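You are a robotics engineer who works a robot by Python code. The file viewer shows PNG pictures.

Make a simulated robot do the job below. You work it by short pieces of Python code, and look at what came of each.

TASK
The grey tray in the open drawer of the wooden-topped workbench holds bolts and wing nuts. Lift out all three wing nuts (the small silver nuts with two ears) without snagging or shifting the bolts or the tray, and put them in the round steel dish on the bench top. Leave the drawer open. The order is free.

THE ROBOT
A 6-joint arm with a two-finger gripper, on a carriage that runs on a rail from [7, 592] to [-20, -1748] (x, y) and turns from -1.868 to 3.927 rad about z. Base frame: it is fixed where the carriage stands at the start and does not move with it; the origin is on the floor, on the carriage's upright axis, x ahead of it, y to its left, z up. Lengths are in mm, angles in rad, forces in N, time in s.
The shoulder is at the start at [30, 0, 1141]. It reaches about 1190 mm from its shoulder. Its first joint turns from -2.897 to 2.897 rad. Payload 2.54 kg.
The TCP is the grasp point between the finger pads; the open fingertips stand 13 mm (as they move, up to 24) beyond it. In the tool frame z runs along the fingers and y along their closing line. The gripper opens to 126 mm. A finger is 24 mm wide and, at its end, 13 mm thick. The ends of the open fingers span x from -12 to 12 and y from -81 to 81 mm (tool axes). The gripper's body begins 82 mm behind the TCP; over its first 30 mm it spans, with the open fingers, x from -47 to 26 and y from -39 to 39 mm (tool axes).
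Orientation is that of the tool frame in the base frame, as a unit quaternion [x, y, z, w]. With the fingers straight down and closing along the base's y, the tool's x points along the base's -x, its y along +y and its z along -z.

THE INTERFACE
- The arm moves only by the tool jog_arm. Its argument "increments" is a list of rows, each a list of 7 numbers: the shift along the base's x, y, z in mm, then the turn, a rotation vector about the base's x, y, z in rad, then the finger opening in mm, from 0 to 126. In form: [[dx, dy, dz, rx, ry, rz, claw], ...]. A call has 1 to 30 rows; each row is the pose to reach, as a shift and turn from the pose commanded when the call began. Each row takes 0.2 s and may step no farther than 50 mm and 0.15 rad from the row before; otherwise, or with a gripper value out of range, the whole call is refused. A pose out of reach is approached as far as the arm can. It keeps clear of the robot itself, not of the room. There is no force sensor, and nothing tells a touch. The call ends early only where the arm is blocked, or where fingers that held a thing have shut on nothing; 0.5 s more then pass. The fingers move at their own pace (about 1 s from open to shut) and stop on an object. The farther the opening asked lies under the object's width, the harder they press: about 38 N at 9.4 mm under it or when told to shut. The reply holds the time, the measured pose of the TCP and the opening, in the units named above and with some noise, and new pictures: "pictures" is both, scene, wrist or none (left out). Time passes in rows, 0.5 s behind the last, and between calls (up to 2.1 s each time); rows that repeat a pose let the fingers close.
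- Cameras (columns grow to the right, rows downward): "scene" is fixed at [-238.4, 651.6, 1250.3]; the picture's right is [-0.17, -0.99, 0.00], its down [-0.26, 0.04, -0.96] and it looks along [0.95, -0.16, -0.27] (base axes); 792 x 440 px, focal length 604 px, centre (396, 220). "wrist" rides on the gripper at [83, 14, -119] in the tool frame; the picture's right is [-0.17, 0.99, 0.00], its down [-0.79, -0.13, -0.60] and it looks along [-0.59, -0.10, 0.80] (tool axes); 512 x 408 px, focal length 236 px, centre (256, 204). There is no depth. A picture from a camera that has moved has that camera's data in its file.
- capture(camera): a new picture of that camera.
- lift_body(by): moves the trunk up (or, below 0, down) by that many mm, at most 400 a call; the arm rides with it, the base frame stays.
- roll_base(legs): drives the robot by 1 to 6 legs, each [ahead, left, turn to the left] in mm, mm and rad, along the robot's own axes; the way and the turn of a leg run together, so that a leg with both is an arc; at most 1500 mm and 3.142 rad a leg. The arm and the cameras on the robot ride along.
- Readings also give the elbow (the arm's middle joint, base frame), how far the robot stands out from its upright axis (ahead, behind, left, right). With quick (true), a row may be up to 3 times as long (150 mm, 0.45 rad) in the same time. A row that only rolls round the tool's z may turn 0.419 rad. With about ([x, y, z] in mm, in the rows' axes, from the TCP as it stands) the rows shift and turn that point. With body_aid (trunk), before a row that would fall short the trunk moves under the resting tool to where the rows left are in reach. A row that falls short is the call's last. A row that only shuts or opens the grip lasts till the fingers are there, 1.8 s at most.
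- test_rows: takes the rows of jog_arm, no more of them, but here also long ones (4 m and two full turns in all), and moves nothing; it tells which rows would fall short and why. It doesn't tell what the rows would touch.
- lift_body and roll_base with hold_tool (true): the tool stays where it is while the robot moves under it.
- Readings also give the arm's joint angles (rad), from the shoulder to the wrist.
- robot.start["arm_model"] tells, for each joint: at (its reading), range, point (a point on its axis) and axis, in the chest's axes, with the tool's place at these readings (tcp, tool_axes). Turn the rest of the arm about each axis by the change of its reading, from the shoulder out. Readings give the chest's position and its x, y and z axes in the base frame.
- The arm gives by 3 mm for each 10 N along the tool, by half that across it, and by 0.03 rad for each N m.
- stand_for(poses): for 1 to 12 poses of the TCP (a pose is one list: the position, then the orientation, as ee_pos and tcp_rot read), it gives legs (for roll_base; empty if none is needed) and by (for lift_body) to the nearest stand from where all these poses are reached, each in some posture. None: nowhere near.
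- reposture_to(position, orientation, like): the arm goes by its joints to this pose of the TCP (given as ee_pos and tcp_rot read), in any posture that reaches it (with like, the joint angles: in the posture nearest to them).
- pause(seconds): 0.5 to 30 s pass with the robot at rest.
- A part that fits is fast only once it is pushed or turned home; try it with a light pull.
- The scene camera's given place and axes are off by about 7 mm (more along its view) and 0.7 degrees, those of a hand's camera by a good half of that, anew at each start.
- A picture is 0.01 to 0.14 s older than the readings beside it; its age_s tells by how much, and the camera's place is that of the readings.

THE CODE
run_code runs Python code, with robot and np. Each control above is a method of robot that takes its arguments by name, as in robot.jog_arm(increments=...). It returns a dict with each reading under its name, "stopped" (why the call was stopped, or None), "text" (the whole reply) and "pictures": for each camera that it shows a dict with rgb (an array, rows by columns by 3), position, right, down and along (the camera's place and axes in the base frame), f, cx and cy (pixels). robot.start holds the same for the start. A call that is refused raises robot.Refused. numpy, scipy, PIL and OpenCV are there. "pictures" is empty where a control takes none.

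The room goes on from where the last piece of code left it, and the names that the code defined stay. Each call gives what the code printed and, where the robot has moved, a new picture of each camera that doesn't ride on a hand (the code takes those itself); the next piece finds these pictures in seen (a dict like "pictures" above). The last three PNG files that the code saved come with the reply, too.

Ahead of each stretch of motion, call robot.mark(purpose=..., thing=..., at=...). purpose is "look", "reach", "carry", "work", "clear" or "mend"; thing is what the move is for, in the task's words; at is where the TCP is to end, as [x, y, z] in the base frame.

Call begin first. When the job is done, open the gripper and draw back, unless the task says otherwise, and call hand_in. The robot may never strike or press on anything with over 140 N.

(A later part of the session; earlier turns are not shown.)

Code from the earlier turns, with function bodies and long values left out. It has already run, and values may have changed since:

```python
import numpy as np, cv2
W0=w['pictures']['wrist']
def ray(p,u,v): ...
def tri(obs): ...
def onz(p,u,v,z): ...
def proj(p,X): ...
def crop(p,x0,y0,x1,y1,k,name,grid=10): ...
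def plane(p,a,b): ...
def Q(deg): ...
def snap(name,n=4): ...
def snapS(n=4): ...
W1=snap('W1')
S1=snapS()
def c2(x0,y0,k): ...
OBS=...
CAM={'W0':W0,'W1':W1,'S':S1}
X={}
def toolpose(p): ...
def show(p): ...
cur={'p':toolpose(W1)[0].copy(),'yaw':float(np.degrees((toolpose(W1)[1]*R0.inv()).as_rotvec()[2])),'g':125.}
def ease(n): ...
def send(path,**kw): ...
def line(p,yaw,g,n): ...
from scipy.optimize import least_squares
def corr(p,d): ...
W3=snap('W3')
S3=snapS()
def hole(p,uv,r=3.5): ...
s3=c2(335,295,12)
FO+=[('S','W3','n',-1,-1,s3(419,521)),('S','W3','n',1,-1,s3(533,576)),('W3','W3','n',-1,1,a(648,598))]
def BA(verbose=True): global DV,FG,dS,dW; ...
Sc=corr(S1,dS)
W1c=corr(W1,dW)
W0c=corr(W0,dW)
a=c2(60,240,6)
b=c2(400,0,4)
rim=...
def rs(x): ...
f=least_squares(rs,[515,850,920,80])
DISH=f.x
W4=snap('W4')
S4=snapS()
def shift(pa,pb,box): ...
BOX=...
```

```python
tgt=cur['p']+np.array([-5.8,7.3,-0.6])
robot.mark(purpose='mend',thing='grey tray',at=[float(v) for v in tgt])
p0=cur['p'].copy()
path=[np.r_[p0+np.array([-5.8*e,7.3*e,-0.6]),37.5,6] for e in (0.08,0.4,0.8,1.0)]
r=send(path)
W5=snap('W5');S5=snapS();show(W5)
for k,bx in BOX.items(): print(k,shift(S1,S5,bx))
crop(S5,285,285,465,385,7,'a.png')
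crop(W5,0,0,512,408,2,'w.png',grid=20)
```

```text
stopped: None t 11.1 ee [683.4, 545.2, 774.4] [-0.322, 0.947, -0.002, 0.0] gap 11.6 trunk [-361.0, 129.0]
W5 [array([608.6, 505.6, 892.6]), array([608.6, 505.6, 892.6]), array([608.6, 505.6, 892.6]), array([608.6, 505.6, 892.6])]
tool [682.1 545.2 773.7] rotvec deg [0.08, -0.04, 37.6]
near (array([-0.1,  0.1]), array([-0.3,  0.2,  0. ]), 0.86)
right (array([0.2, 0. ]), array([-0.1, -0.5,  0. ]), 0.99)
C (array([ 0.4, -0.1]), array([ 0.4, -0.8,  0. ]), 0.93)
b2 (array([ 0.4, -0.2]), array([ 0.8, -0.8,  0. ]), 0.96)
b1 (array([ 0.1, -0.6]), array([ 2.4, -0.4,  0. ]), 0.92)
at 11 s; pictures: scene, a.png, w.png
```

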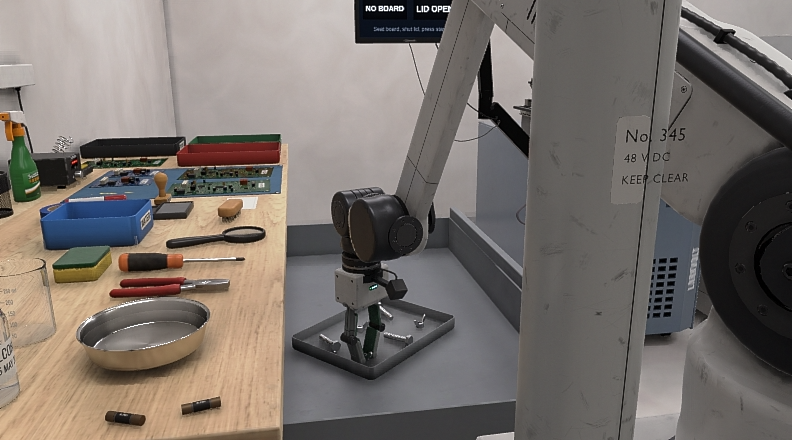

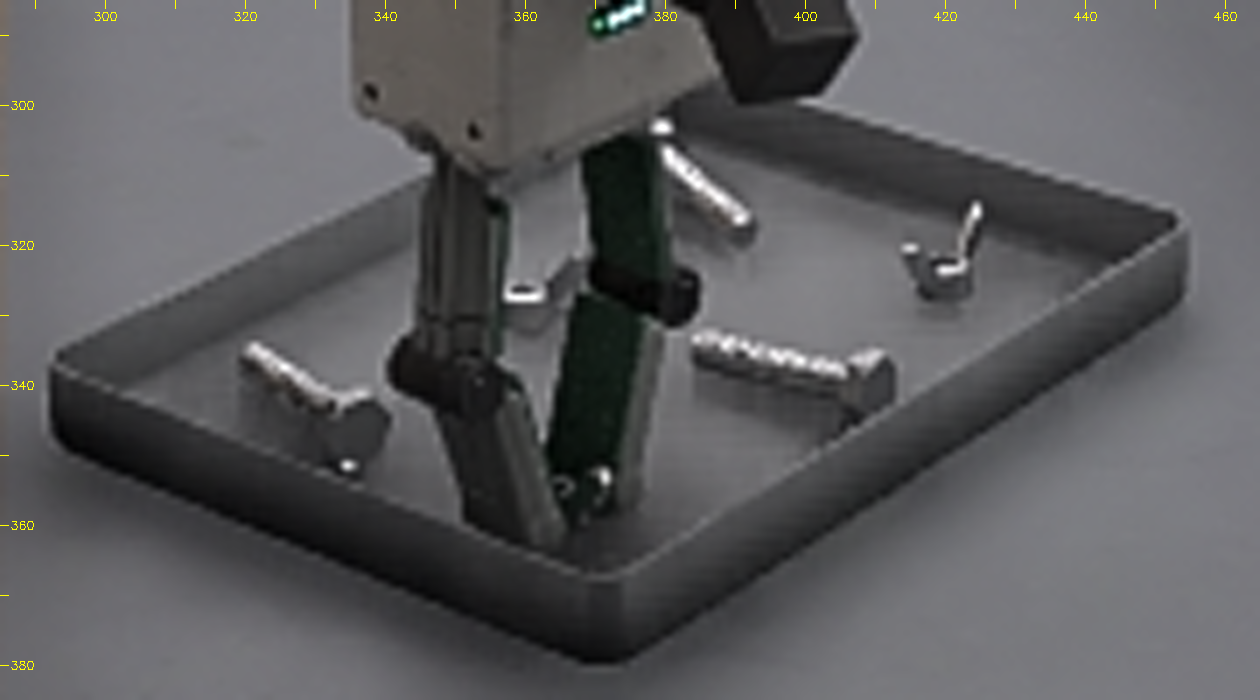

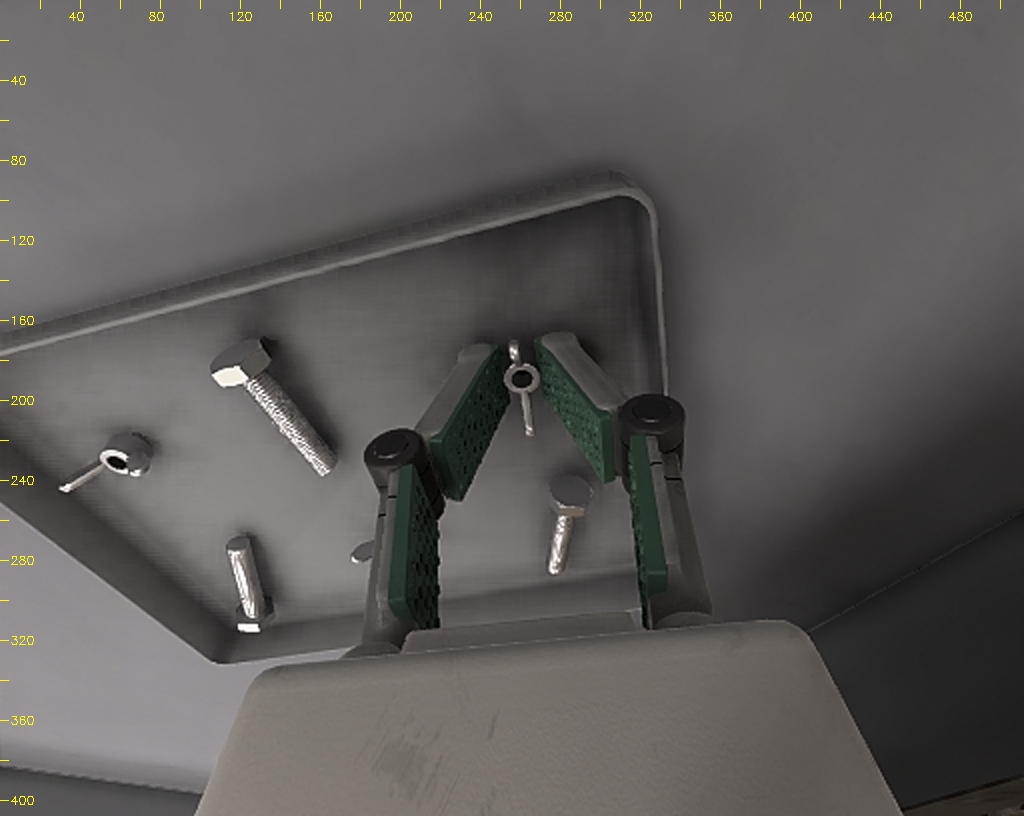

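```python
from math import comb
def curve(ctrl,yaw,g,n,y0=0.15,y1=0.9):
    P=np.array([cur['p']]+[np.array(c,float) for c in ctrl]);m=len(P)-1
    t=np.linspace(0,1,400)[:,None];B=sum(comb(m,i)*t**i*(1-t)**(m-i)*P[i] for i in range(m+1))
    L=np.r_[0,np.cumsum(np.linalg.norm(np.diff(B,axis=0),axis=1))];out=[]
    for j,e in enumerate(ease(n)):
        p=[np.interp(e*L[-1],L,B[:,i]) for i in range(3)]
        w=np.clip(((j+1)/n-y0)/(y1-y0),0,1);w=0.5*w+0.5*(0.5-0.5*np.cos(np.pi*w))
        out.append(np.r_[p,cur['yaw']+(yaw-cur['yaw'])*w,g])
    return out
robot.mark(purpose='carry',thing='first wing nut to the steel dish',at=[481,824,921])
x,y,z=cur['p']
path=curve([[x,y,900],[x,y,1030],[560,715,1010],[481,824,990]],37.5,6,17)
print(np.array(path))
r=send(path)
W6=snap('W6');S6=snapS();show(W6)
for k,bx in BOX.items(): print(k,shift(S1,S6,bx))
crop(S6,40,200,260,380,5,'a.png')
crop(W6,0,0,512,408,2.5,'w.png',grid=20)
```

```text
[[ 682.1  545.5  777.    37.5    6. ]
 [ 682.1  545.5  789.6   37.5    6. ]
 [ 681.9  545.8  810.2   37.5    6. ]
 [ 681.1  546.9  838.    37.5    6. ]
 [ 678.5  550.5  871.9   37.5    6. ]
 [ 672.1  559.4  909.6   37.5    6. ]
 [ 659.   577.6  946.1   37.5    6. ]
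 [ 638.4  606.2  974.5   37.5    6. ]
 [ 613.3  640.9  991.6   37.5    6. ]
 [ 587.2  677.1  999.6   37.5    6. ]
 [ 562.   712.  1001.9   37.5    6. ]
 [ 539.   743.9 1000.9   37.5    6. ]
 [ 519.   771.5  998.2   37.5    6. ]
 [ 502.8  793.9  995.1   37.5    6. ]
 [ 490.8  810.4  992.4   37.5    6. ]
 [ 483.5  820.6  990.6   37.5    6. ]
 [ 481.   824.   990.    37.5    6. ]]
stopped: None t 15.0 ee [482.5, 822.5, 990.5] [-0.323, 0.946, -0.001, 0.0] gap 11.6 trunk [-361.0, 129.0]
W6 [array([ 407.4,  783.8, 1108.4]), array([ 407.4,  783.8, 1108.4]), array([ 407.4,  783.8, 1108.4]), array([ 407.4,  783.8, 1108.4])]
tool [481.1 823.4 989.6] rotvec deg [-0.03, -0.15, 37.67]
near (array([-0.4, -0.1]), array([0.5, 0.5, 0. ]), 0.98)
right (array([0.1, 0. ]), array([-0. , -0.2,  0. ]), 0.99)
C (array([0.2, 0. ]), array([-0.1, -0.5,  0. ]), 0.95)
b2 (array([ 0. , -0.1]), array([ 0.5, -0.1,  0. ]), 0.96)
b1 (array([ 0.2, -0.5]), array([ 1.8, -0.6,  0. ]), 0.92)
at 15 s; pictures: scene, a.png, w.png
```

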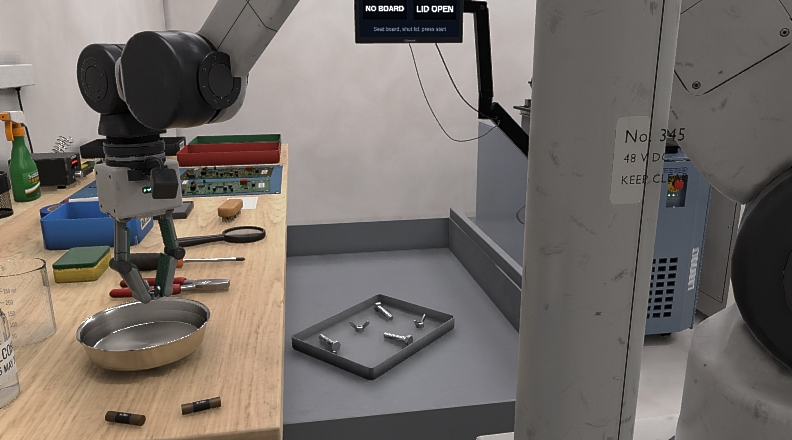

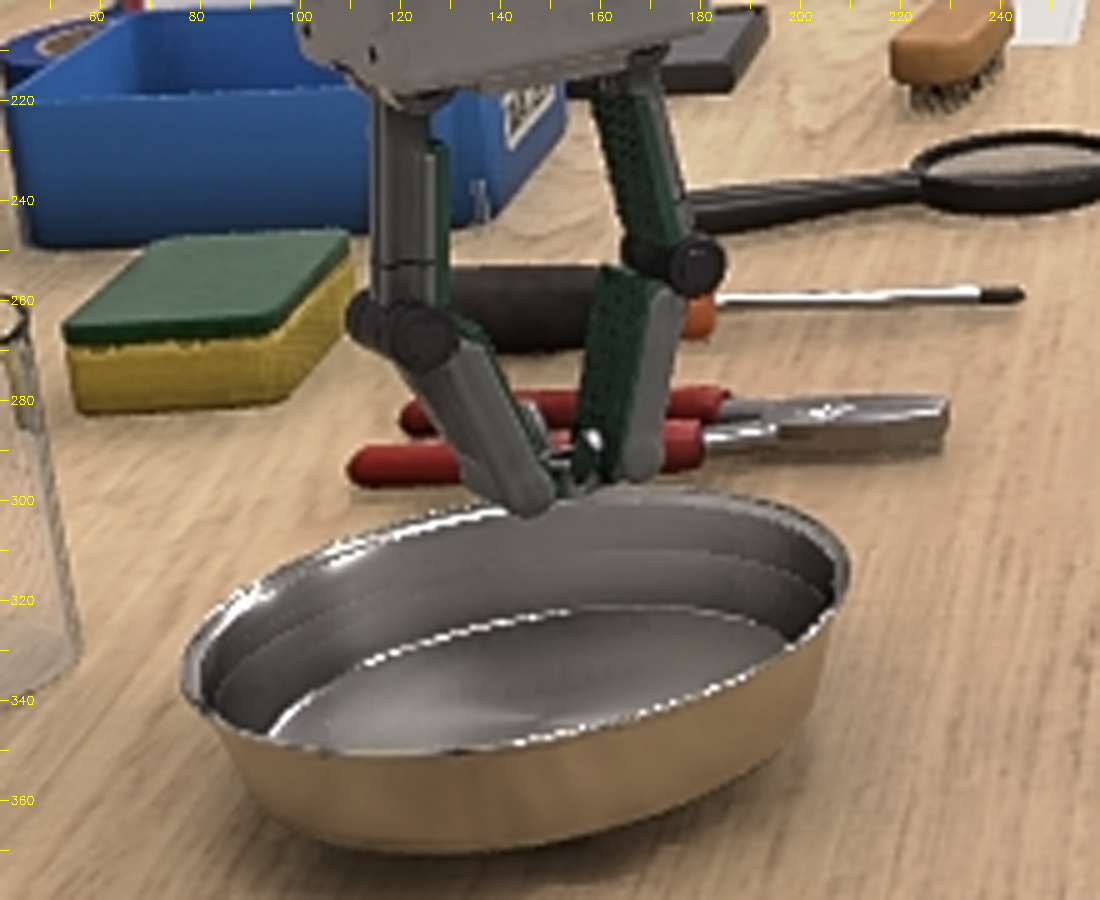

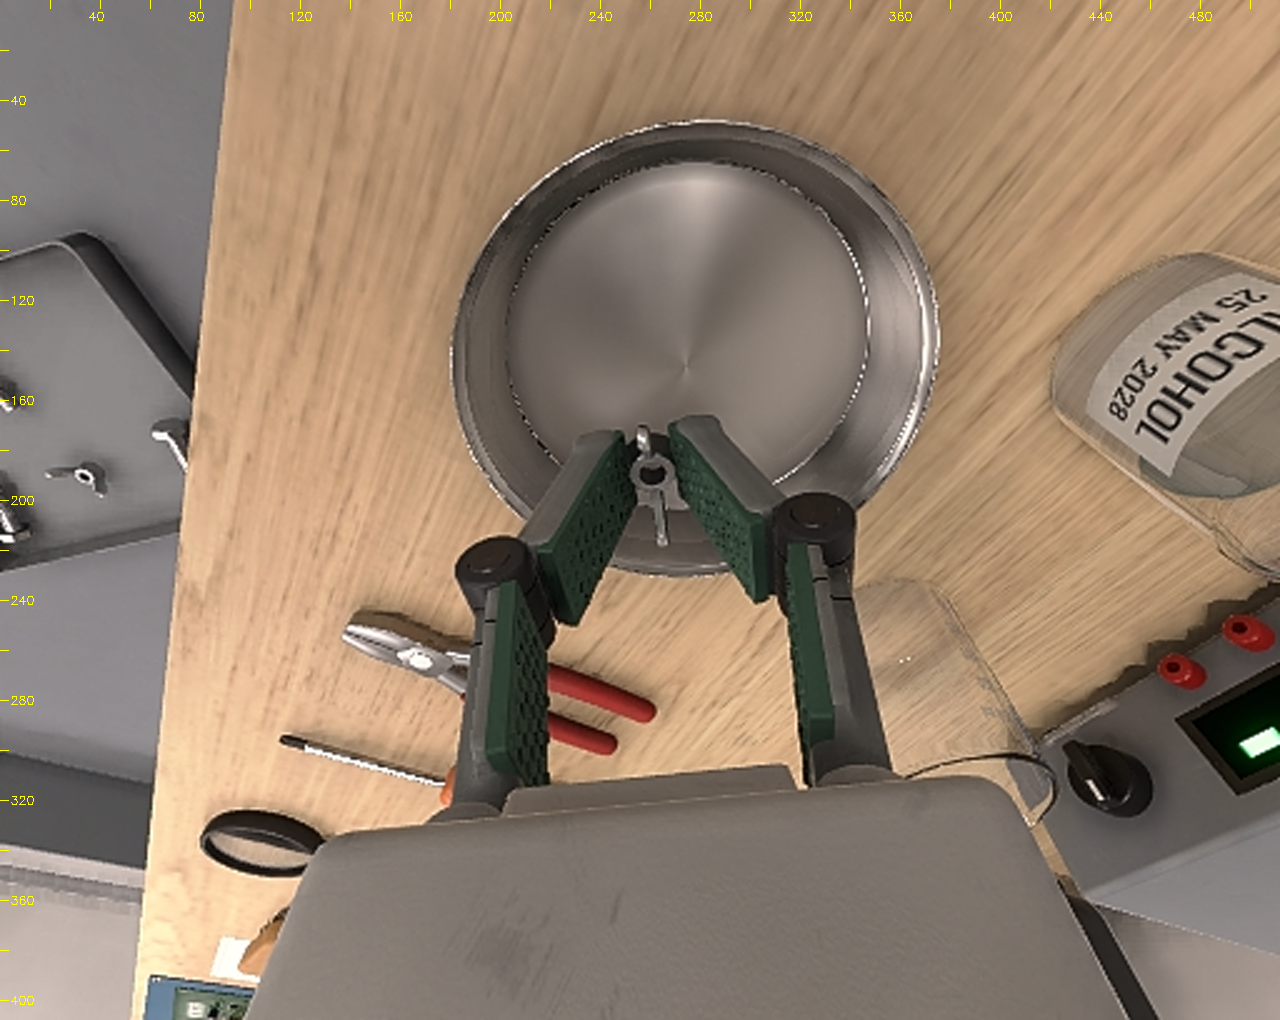

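```python
a=c2(0,0,2.5);sb=c2(60,240,6)
CAM['W6']=W6
OBS['Dc']={'W6':a(686,368),'S':(147.5,343.7)};X['Dc']=np.array([500,840,897.])
OBS['Sd']={'W6':a(281,740),'S':sb(1110,114)};X['Sd']=np.array([800,740,905.])
OBS['Pl']={'W6':a(420,659),'S':sb(875,254),'W1':(400+215/4,650/4)};X['Pl']=np.array([700,780,905.])
OBS['B']['W6']=hole(W6,a(85,477),2.2)
BA()
Sc=corr(S1,dS);W6c=corr(W6,dW)
def fitc(obs,x0):
    def rs(x):
        th=np.linspace(0,2*np.pi,1500);pts=np.c_[x[0]+x[3]*np.cos(th),x[1]+x[3]*np.sin(th),x[2]+0*th]
        return [np.linalg.norm(proj(p,pts)-uv,axis=1).min()*np.sign(np.linalg.norm(onz(p,*uv,x[2])[:2]-x[:2])-x[3]) for p,uv in obs]
    f=least_squares(rs,x0,diff_step=1e-3);print(f.x,np.array(rs(f.x)));return f.x
rim=[(Sc,sb(*q)) for q in [(97,575),(130,618),(270,664),(430,665),(600,632),(780,570),(870,500),(901,440),(850,375),(680,341),(500,350),(300,406),(170,473)]]+[(W6c,a(*q)) for q in [(705,119),(560,167),(450,350),(490,487),(690,576),(880,487),(941,330),(870,187)]]
fitc(rim,[500,840,926,77])
bot=[(Sc,sb(*q)) for q in [(560,494),(330,553),(700,488),(210,635),(800,511)]]+[(W6c,a(*q)) for q in [(700,162),(560,214),(506,335),(540,440),(780,480),(868,330),(820,212)]]
fitc(bot,[500,840,897,65])
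```

```text
Pl S [-1.9 -0.3]
W1 W1 -1 1 [0.1 0.9]
cost 15.258135475424876 dS [0.35, 1.79, -2.02, 0.05, 0.38, 0.41] dW [-3.68, -3.9, -2.27, -0.02, 0.19, 0.52] fing [11.5 70.1 13.2 16.6 22.6] [0.2 0.4 0.8 0.2 0.8] {'W0': array([0.3, 0.4, 0.1]), 'W1': array([-0.3, -0.4,  0.1]), 'W2': array([-0.2, -0.7, -0.5]), 'W3': array([-0. ,  0.4,  0. ]), 'W6': array([0.2, 0.1, 0.2])}
A [688.2 538.  756.8] [0.7 0.6 1.2]
B [794.4 539.6 756.5] [1.1 0.8 1.3]
C [789.9 425.4 756.5] [1.4 0.8 1.6]
A1 [700.6 547.3 765.5] [1.1 0.8 1.7]
A2 [675.1 527.6 766.2] [0.9 0.7 1.7]
B1 [797.3 555.6 764.9] [2.2 1.2 2. ]
B2 [794.5 523.8 765.3] [2.2 1.2 2. ]
C1 [779.3 437.2 766.5] [2.3 1.1 2.6]
C2 [800.3 414.2 766.9] [2.7 1.3 2.7]
tn [615.5 541.9 769.1] [0.9 0.9 1.9]
tl [749.3 665.2 767.7] [2.6 1.7 2.5]
tr [777.7 362.5 768.7] [2.7 1.9 3. ]
tf [911.  485.1 770.2] [6.7 1.4 4.5]
Dc [472.6 834.1 909.5] [1.2 0.9 2. ]
Sd [800.1 738.8 901.2] [7.  1.1 3.3]
Pl [673.8 792.6 909.8] [2.  1.1 1.7]
A 37.64889344575367 32.28053732064329
B 84.94848029809393 31.87728173767749
C 132.37079443661406 31.085738322586693
[472.  833.1 939.3  74.7] [ 0.1 -0.2  0.5  0.7 -0.2  0.4 -0.6 -0.1  0.4  0.5  1.   0.  -0.5  0.9
 -0.4 -0.1  0.3 -0.8 -0.3  1.1 -1.4]
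[471.4 832.7 910.7  62.8] [-0.3  0.1  0.2 -0.2  0.2 -0.5  0.8  0.  -0.8  0.4  0.3 -0.2]
at 15 s; pictures: none, as the robot has not moved
```

```python
DC=np.array([472.,833.])
def spot(deg,r=25): return DC+r*np.array([np.cos(np.radians(deg)),np.sin(np.radians(deg))])
pa=spot(33)
robot.mark(purpose='carry',thing='first wing nut into the steel dish',at=[float(pa[0]),float(pa[1]),935])
r=send(curve([[*pa,975],[*pa,935]],37.5,6,5))
robot.mark(purpose='clear',thing='first wing nut',at=[float(pa[0]),float(pa[1]),935])
r=send([np.r_[cur['p'],37.5,28]])
W7=snap('W7');S7=snapS();show(W7)
crop(S7,60,250,230,380,6,'a.png')
crop(W7,130,40,390,280,4,'w.png',grid=20)
crop(S7,285,285,465,385,7,'b.png')
```

```text
stopped: None t 16.4 ee [494.1, 847.0, 936.3] [-0.323, 0.946, -0.001, 0.0] gap 11.6 trunk [-361.0, 129.0]
stopped: None t 17.0 ee [493.5, 846.4, 937.2] [-0.323, 0.946, -0.001, 0.0] gap 26.3 trunk [-361.0, 129.0]
W7 [array([ 418.3,  807.4, 1056.6]), array([ 418.3,  807.4, 1056.6]), array([ 418.3,  807.4, 1056.6]), array([ 418.3,  807.4, 1056.6])]
tool [491.8 847.  937.6] rotvec deg [-0.01, -0.04, 37.72]
at 17 s; pictures: scene, a.png, w.png, b.png
```

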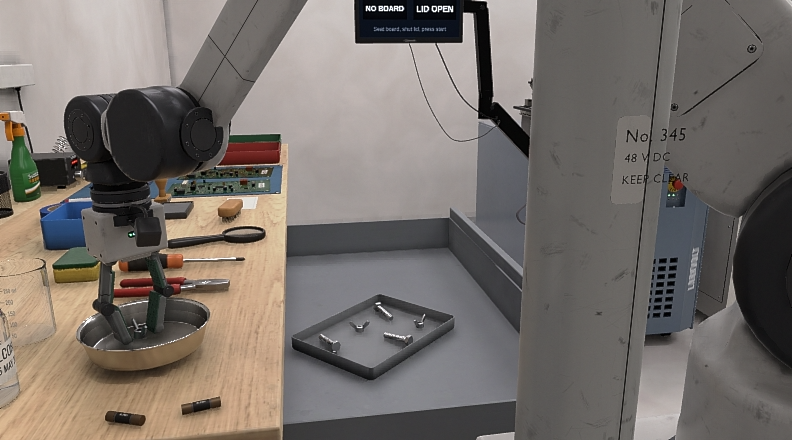

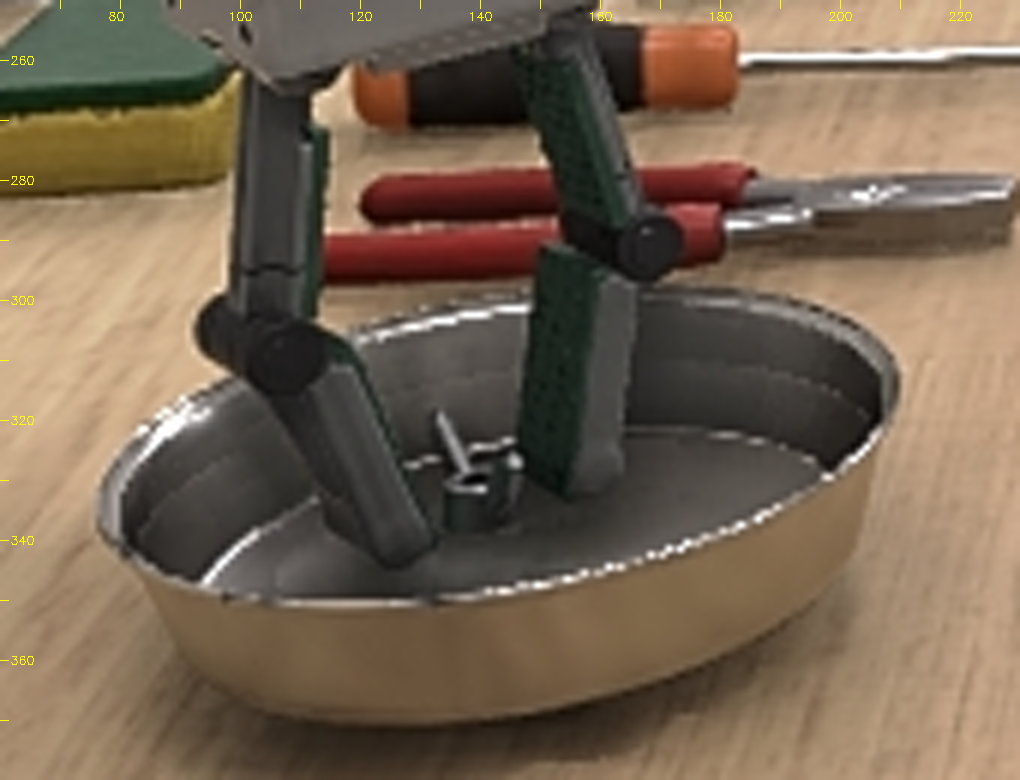

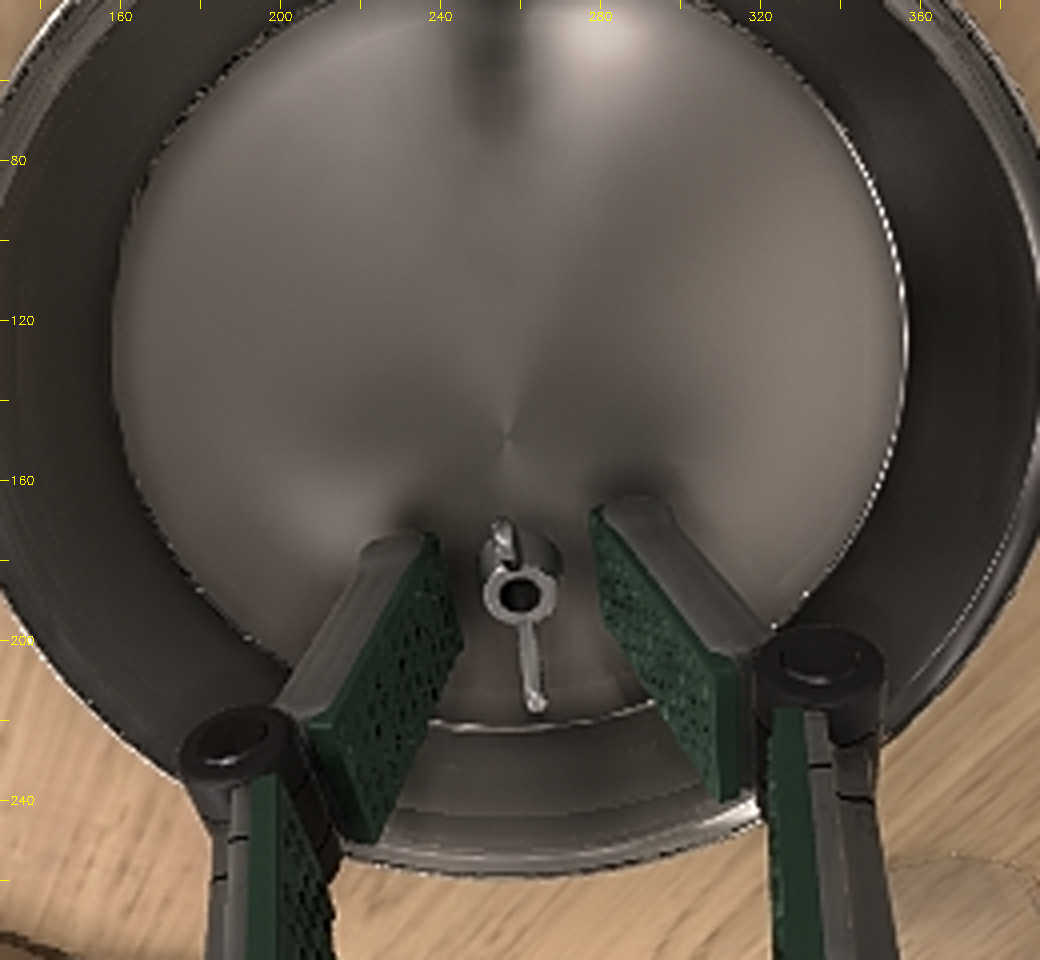

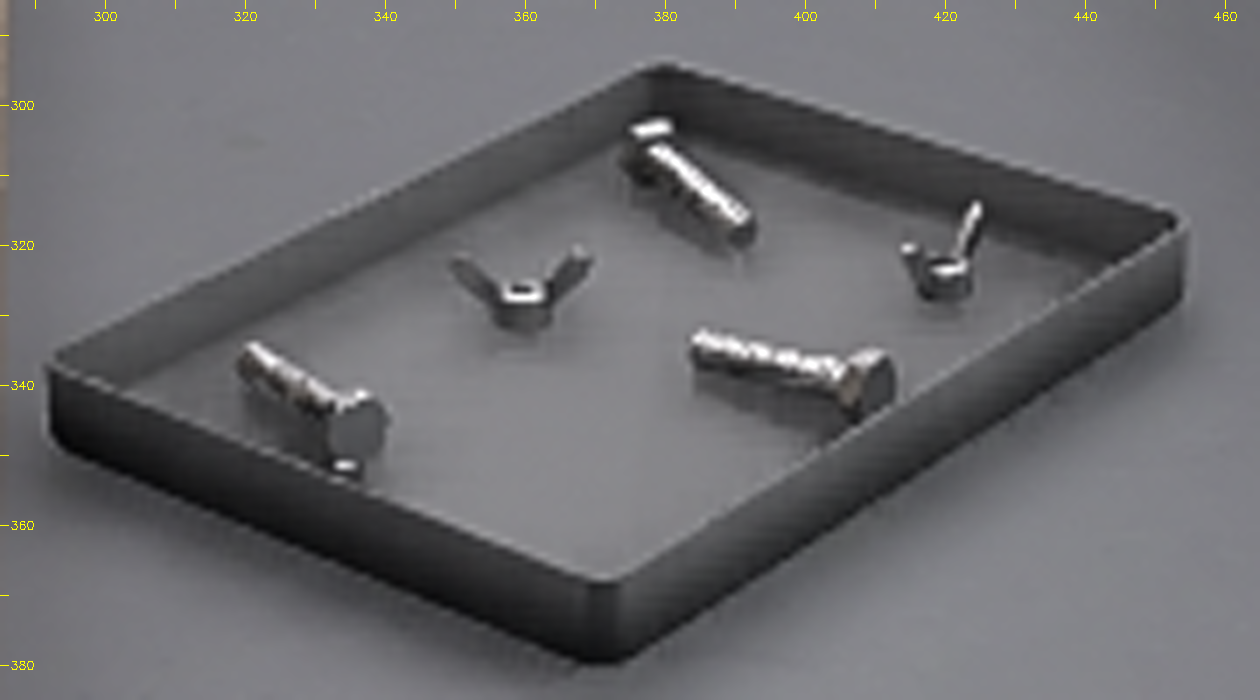

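```python
x,y,z=cur['p'];B=np.array([794.8,539.3])
path=curve([[x,y,1040],[x+10,y-10,1040],[B[0]-20,B[1]+20,1040],[*B,960],[*B,800]],85,28,19,y0=0.25,y1=0.85)
print(np.array(path),np.linalg.norm(np.diff(np.array(path)[:,:3],axis=0),axis=1).max())
robot.mark(purpose='reach',thing='second wing nut',at=[795,539,776])
r=send(path)
W8=snap('W8');S8=snapS();show(W8)
print(proj(corr(W8,dW),X['B']))
crop(W8,0,0,512,408,2,'b.png',grid=20)
crop(W8,205,120,325,240,8,'w.png')
crop(S8,330,275,390,350,12,'a.png')
```

```text
[[ 493.   846.6  939.2   37.5   28. ]
 [ 493.2  846.4  951.7   37.5   28. ]
 [ 494.9  844.6  971.9   37.5   28. ]
 [ 503.8  835.6  996.3   37.5   28. ]
 [ 524.4  814.6 1013.4   38.    28. ]
 [ 551.9  786.6 1021.3   40.8   28. ]
 [ 583.2  754.7 1023.3   44.4   28. ]
 [ 616.8  720.5 1020.9   48.7   28. ]
 [ 651.6  685.  1014.2   53.6   28. ]
 [ 686.3  649.7 1002.9   58.8   28. ]
 [ 719.4  616.   986.3   64.2   28. ]
 [ 748.8  586.   963.    69.4   28. ]
 [ 771.6  562.8  932.5   74.2   28. ]
 [ 785.5  548.7  897.8   78.5   28. ]
 [ 791.8  542.3  864.7   82.    28. ]
 [ 794.1  540.   837.1   84.7   28. ]
 [ 794.7  539.4  816.7   85.    28. ]
 [ 794.8  539.3  804.2   85.    28. ]
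 [ 794.8  539.3  800.    85.    28. ]] 50.804988861010685
Traceback (most recent call last):
  File "code22", line 6, in <module>
    r=send(path)
  File "code10", line 18, in send
    r=robot.jog_arm(increments=rows,**kw)
Refused: row 10 steps farther than a row can; nothing moved
at 17 s; pictures: scene
```

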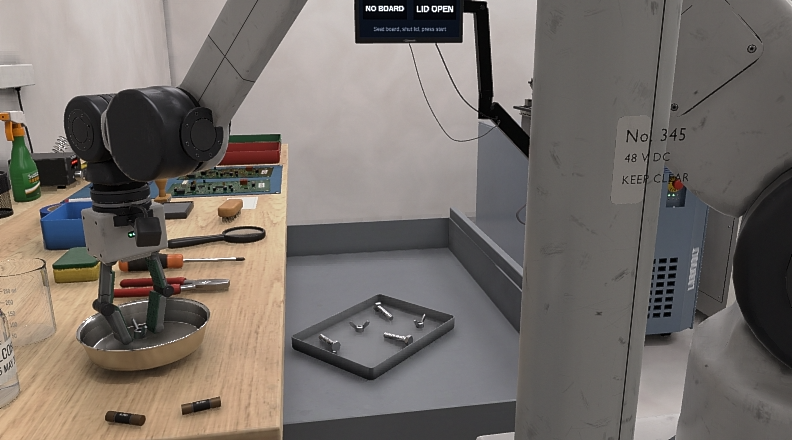

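```python
path=curve([[x,y,1040],[x+10,y-10,1040],[B[0]-20,B[1]+20,1040],[*B,960],[*B,800]],85,28,20,y0=0.25,y1=0.85)
robot.mark(purpose='reach',thing='second wing nut',at=[795,539,776])
r=send(path)
W8=snap('W8');S8=snapS();show(W8)
print(proj(corr(W8,dW),X['B']))
crop(W8,0,0,512,408,2,'b.png',grid=20)
crop(W8,205,120,325,240,8,'w.png')
crop(S8,330,275,390,350,12,'a.png')
print('dish',shift(S1,S8,(180,295,214,345))[0],shift(S1,S8,(70,315,100,360))[0])
```

```text
stopped: None t 21.5 ee [795.9, 539.7, 800.1] [-0.677, 0.736, -0.001, 0.002] gap 26.6 trunk [-361.0, 129.0]
W8 [array([773.3, 456.7, 917.6]), array([773.3, 456.7, 917.6]), array([773.3, 456.7, 917.6]), array([773.3, 456.7, 917.6])]
tool [794.3 537.9 798.9] rotvec deg [0.02, -0.29, 85.08]
[260.8 172.5]
dish [0. 0.] [0. 0.]
at 21 s; pictures: scene, b.png, w.png, a.png
```

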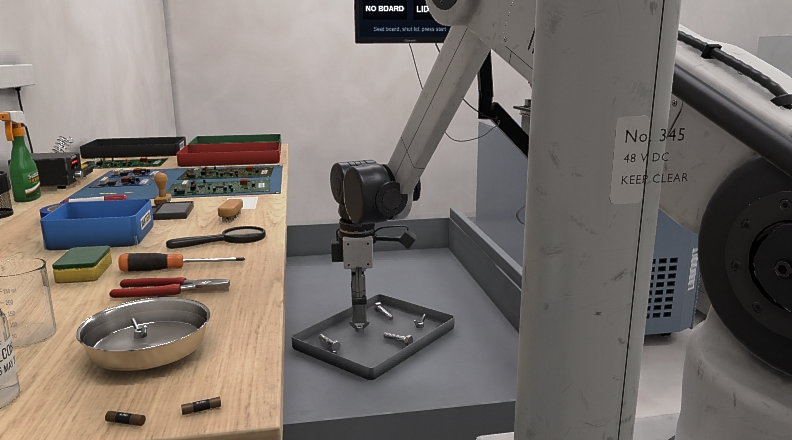

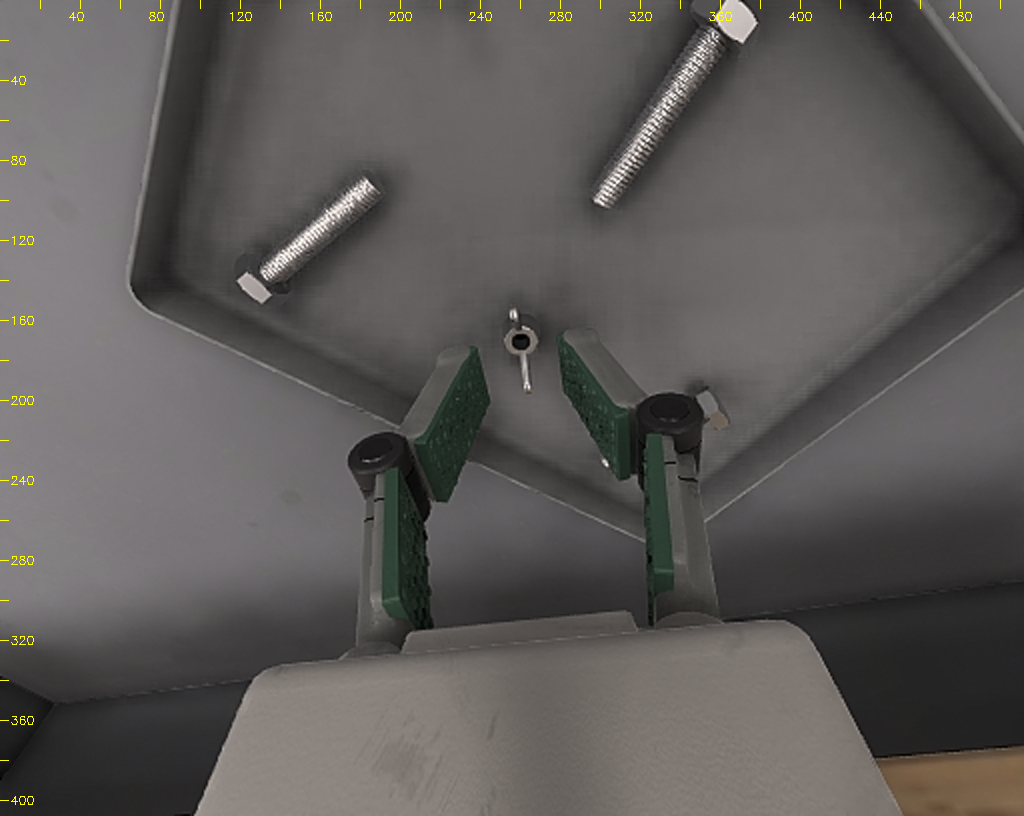

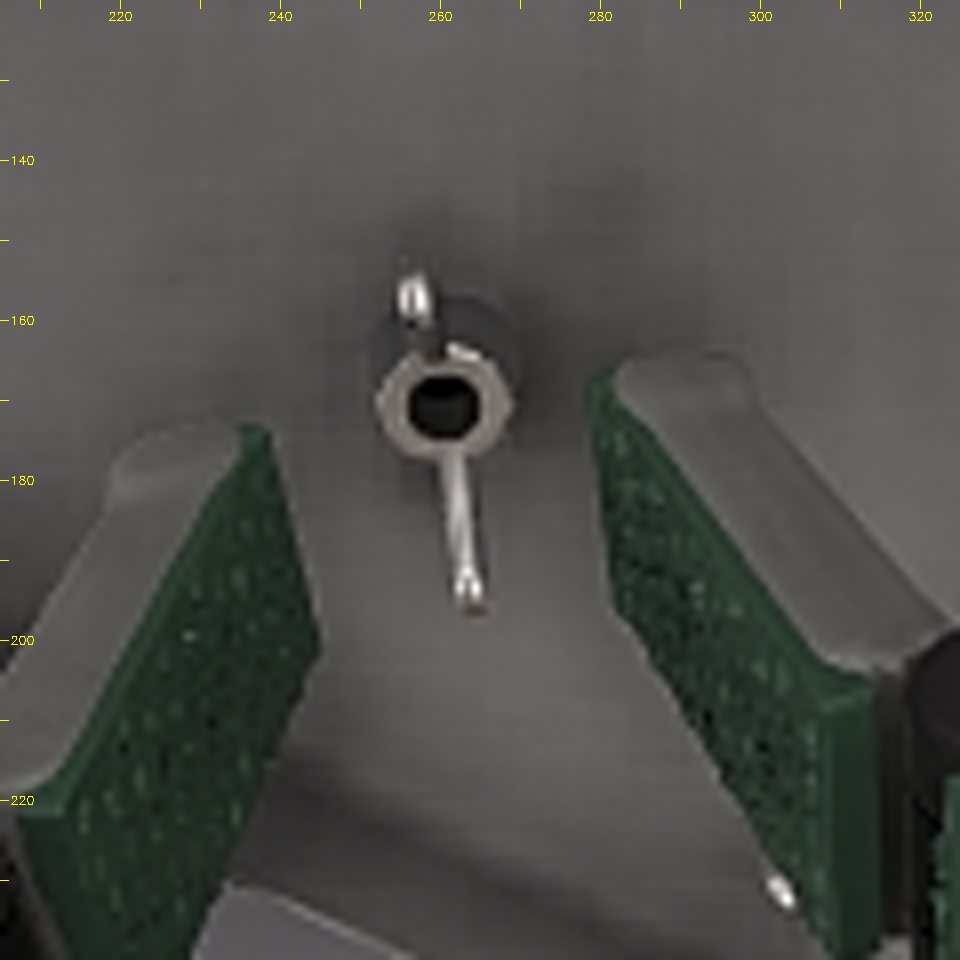

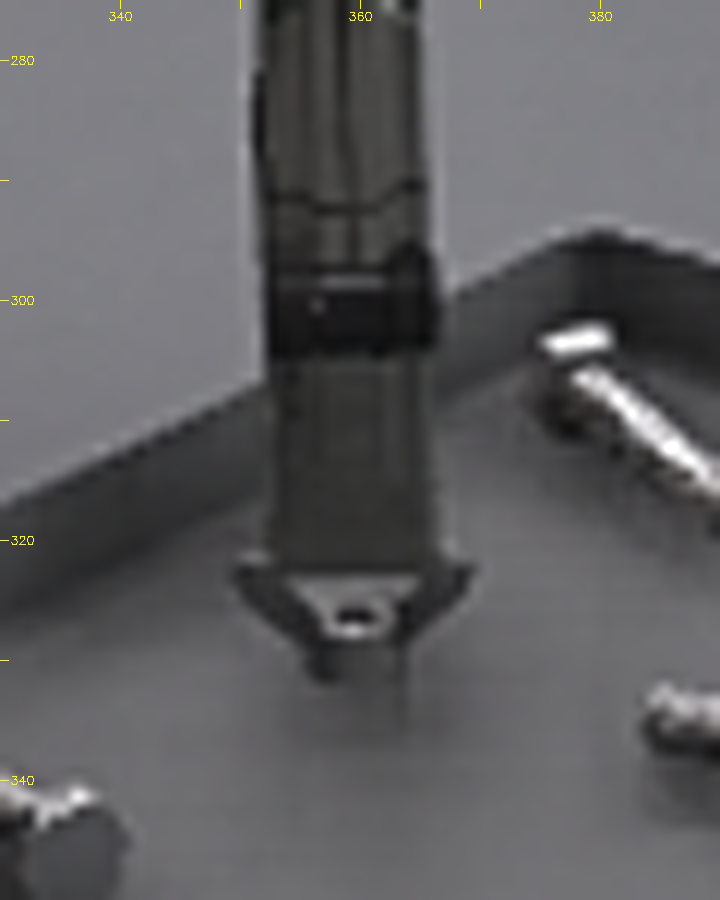

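```python
def intool(p,uv,xt):
    t,R=toolpose(p);o,d=ray(corr(p,dW),*uv);o=R.inv().apply(o-t);d=R.inv().apply(d);return o+d*(xt-o[0])/d[0]
a=c2(205,130,8)
print([intool(W4,a(*q),xt) for q,xt in [((352,342),11.5),((498,318),11.5),((402,568),-11.5),((535,545),-11.5)]])
hb=hole(W8,(260.5,171),6);t8,R8=toolpose(W8);print('nut rel',onz(corr(W8,dW),*hb,756.7)-t8)
r=send(line([794.8,539.3,776.5],85,28,3))
W9=snap('W9');S9=snapS();show(W9)
print(hole(W9,(261,188),6),hole(W4,(261,189),6))
crop(W9,205,130,325,250,8,'w.png')
crop(S9,330,275,390,350,12,'a.png')
```

```text
[array([11.5, -6.3, 21.1]), array([11.5,  6.1, 21.3]), array([-11.5,  -6. ,  19.9]), array([-11.5,   6.2,  20.5])]
nut rel [  0.   -0.2 -42.2]
stopped: None t 22.5 ee [796.9, 538.7, 775.6] [-0.676, 0.737, -0.001, 0.002] gap 26.6 trunk [-361.0, 129.0]
W9 [array([775.3, 456.9, 894.1]), array([775.3, 456.9, 894.1]), array([775.3, 456.9, 894.1]), array([775.3, 456.9, 894.1])]
tool [796.2 538.3 775.5] rotvec deg [0.09, -0.32, 85.1]
(262.628188035337, 186.9733650753709) (261.00514361953367, 189.2961143711525)
at 22 s; pictures: scene, w.png, a.png
```

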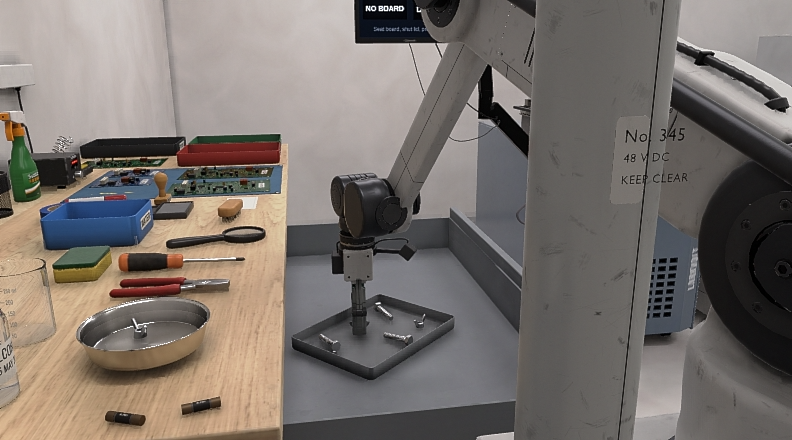

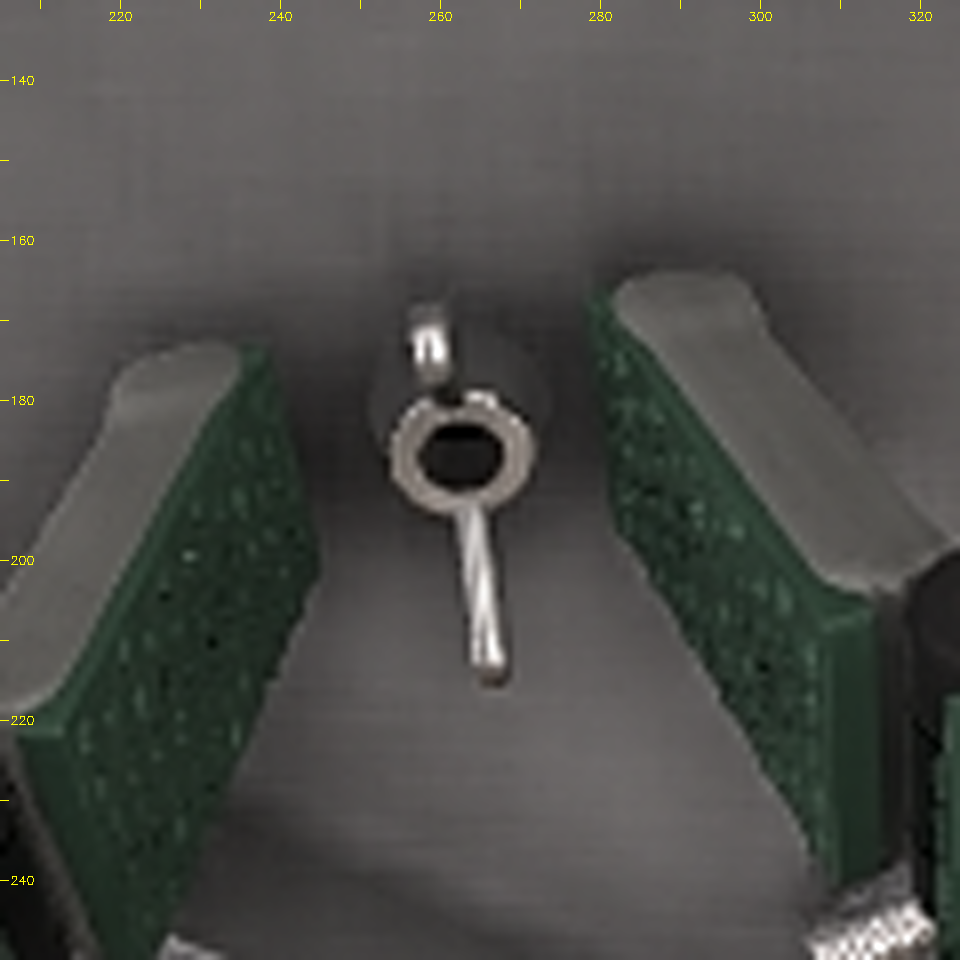

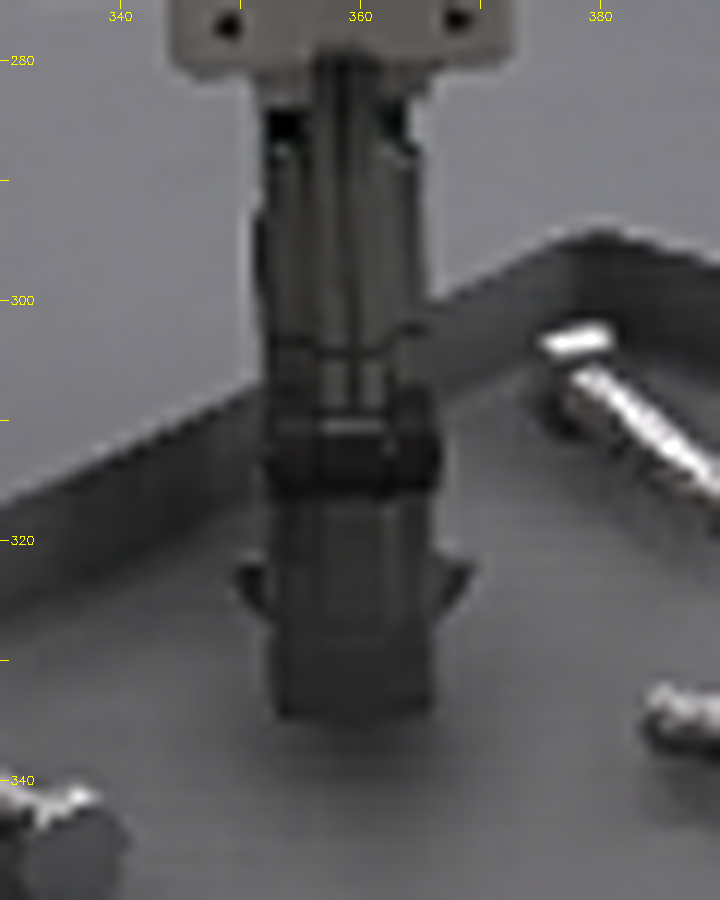

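```python
r=send([np.r_[cur['p'],85,6]])
W10=snap('W10');S10=snapS();show(W10)
for k,bx in BOX.items(): print(k,shift(S1,S10,bx))
crop(W10,205,130,325,250,8,'w.png')
crop(S10,285,285,465,385,7,'a.png')
```

```text
stopped: None t 23.9 ee [796.9, 538.7, 775.5] [-0.676, 0.737, -0.001, 0.002] gap 11.8 trunk [-361.0, 129.0]
W10 [array([775.3, 456.9, 894. ]), array([775.3, 456.9, 894. ]), array([775.3, 456.9, 894. ]), array([775.3, 456.9, 894. ])]
tool [796.2 538.3 775.4] rotvec deg [0.08, -0.33, 85.1]
near (array([-0.4, -0.1]), array([0.5, 0.5, 0. ]), 0.99)
right (array([0.2, 0. ]), array([-0.1, -0.5,  0. ]), 0.99)
C (array([ 0.2, -0.1]), array([ 0.5, -0.6,  0. ]), 0.94)
b2 (array([ 0.1, -0.2]), array([ 0.9, -0.4,  0. ]), 0.94)
b1 (array([ 0.2, -0.4]), array([ 1.4, -0.5,  0. ]), 0.85)
at 24 s; pictures: scene, w.png, a.png
```

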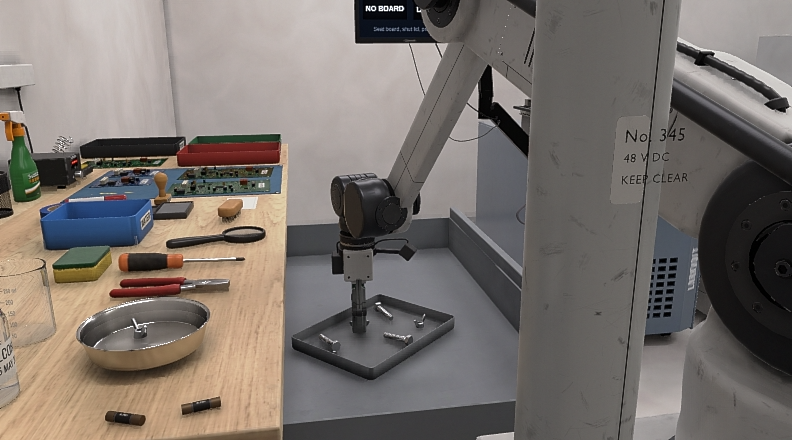

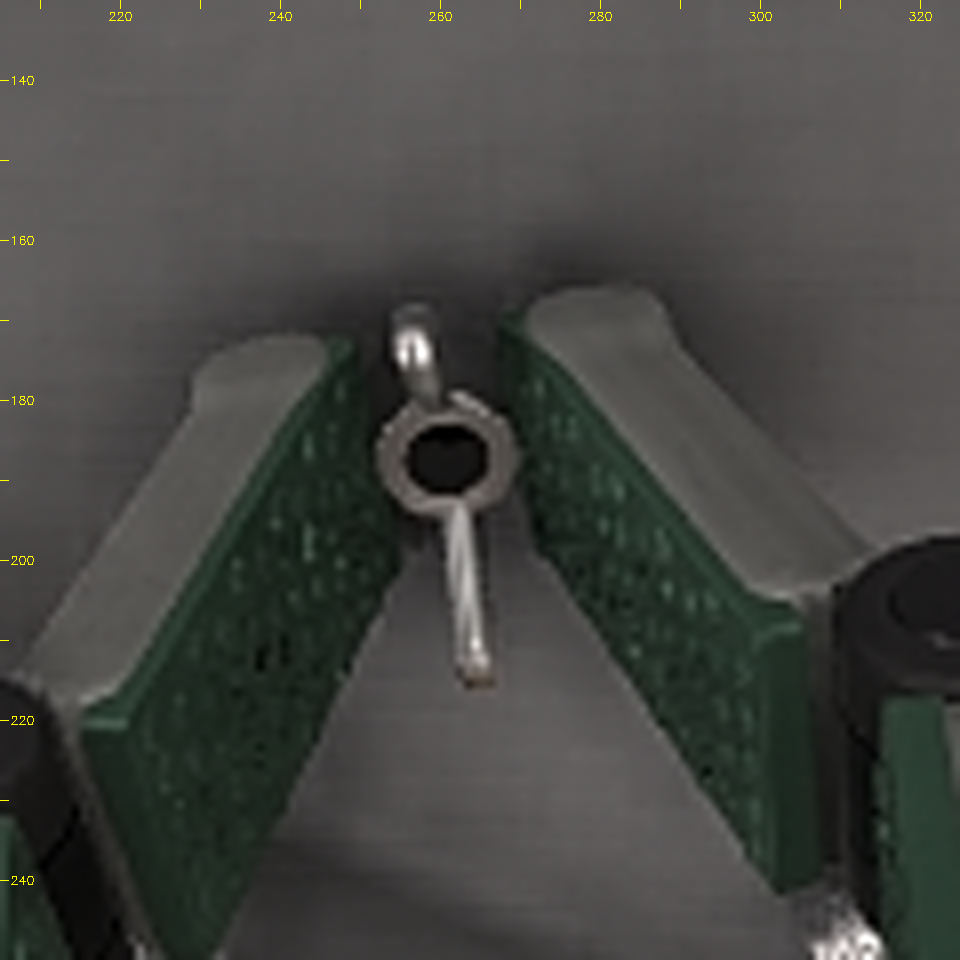

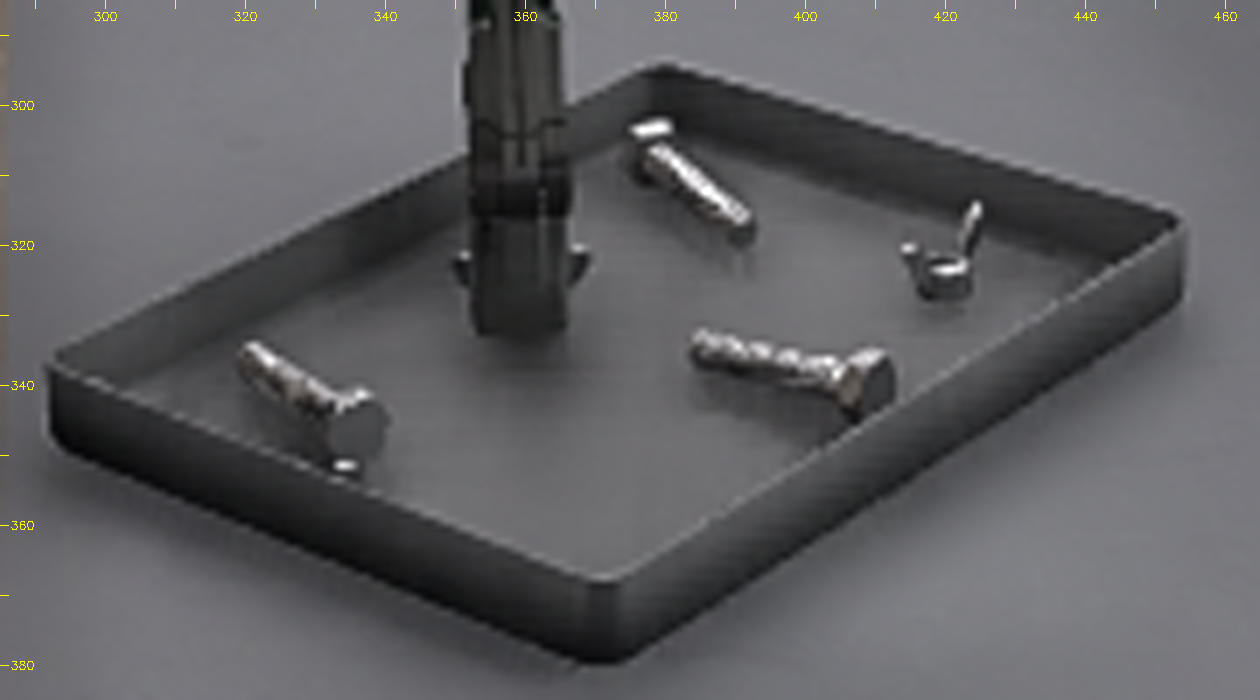

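```python
x,y,z=cur['p'];pb=spot(275,28)
path=curve([[x,y,940],[x-10,y+10,1040],[pb[0]+10,pb[1]-10,1040],[*pb,1045],[*pb,940]],85,6,21)
print(np.array(path),np.linalg.norm(np.diff(np.array(path)[:,:3],axis=0),axis=1).max())
robot.mark(purpose='carry',thing='second wing nut into the steel dish',at=[float(pb[0]),float(pb[1]),940])
r=send(path)
W11=snap('W11');S11=snapS();show(W11)
crop(S11,60,250,230,380,6,'a.png')
crop(W11,130,60,390,300,4,'w.png',grid=20)
```

```text
[[ 794.8  539.3  779.9   85.     6. ]
 [ 794.8  539.3  790.2   85.     6. ]
 [ 794.5  539.6  807.    85.     6. ]
 [ 793.5  540.5  830.1   85.     6. ]
 [ 790.4  543.   858.5   85.     6. ]
 [ 783.1  549.2  890.9   85.     6. ]
 [ 768.8  561.1  924.    85.     6. ]
 [ 746.6  579.6  953.8   85.     6. ]
 [ 718.2  603.1  977.7   85.     6. ]
 [ 686.   629.7  995.8   85.     6. ]
 [ 651.9  657.9 1008.9   85.     6. ]
 [ 617.5  686.4 1017.7   85.     6. ]
 [ 583.7  714.3 1022.6   85.     6. ]
 [ 551.7  740.7 1023.7   85.     6. ]
 [ 522.5  764.9 1020.4   85.     6. ]
 [ 497.7  785.5 1010.7   85.     6. ]
 [ 481.3  799.3  992.2   85.     6. ]
 [ 475.6  804.1  970.5   85.     6. ]
 [ 474.6  805.   953.7   85.     6. ]
 [ 474.4  805.1  943.4   85.     6. ]
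 [ 474.4  805.1  940.    85.     6. ]] 46.09036900704496
stopped: None t 28.5 ee [474.6, 804.2, 941.8] [-0.676, 0.737, -0.001, 0.002] gap 11.8 trunk [-361.0, 129.0]
W11 [array([ 453. ,  721.3, 1059. ]), array([ 453. ,  721.3, 1059. ]), array([ 453. ,  721.3, 1059. ]), array([ 453. ,  721.3, 1059. ])]
tool [474.  802.5 940.3] rotvec deg [0.12, -0.24, 84.95]
at 29 s; pictures: scene, a.png, w.png
```

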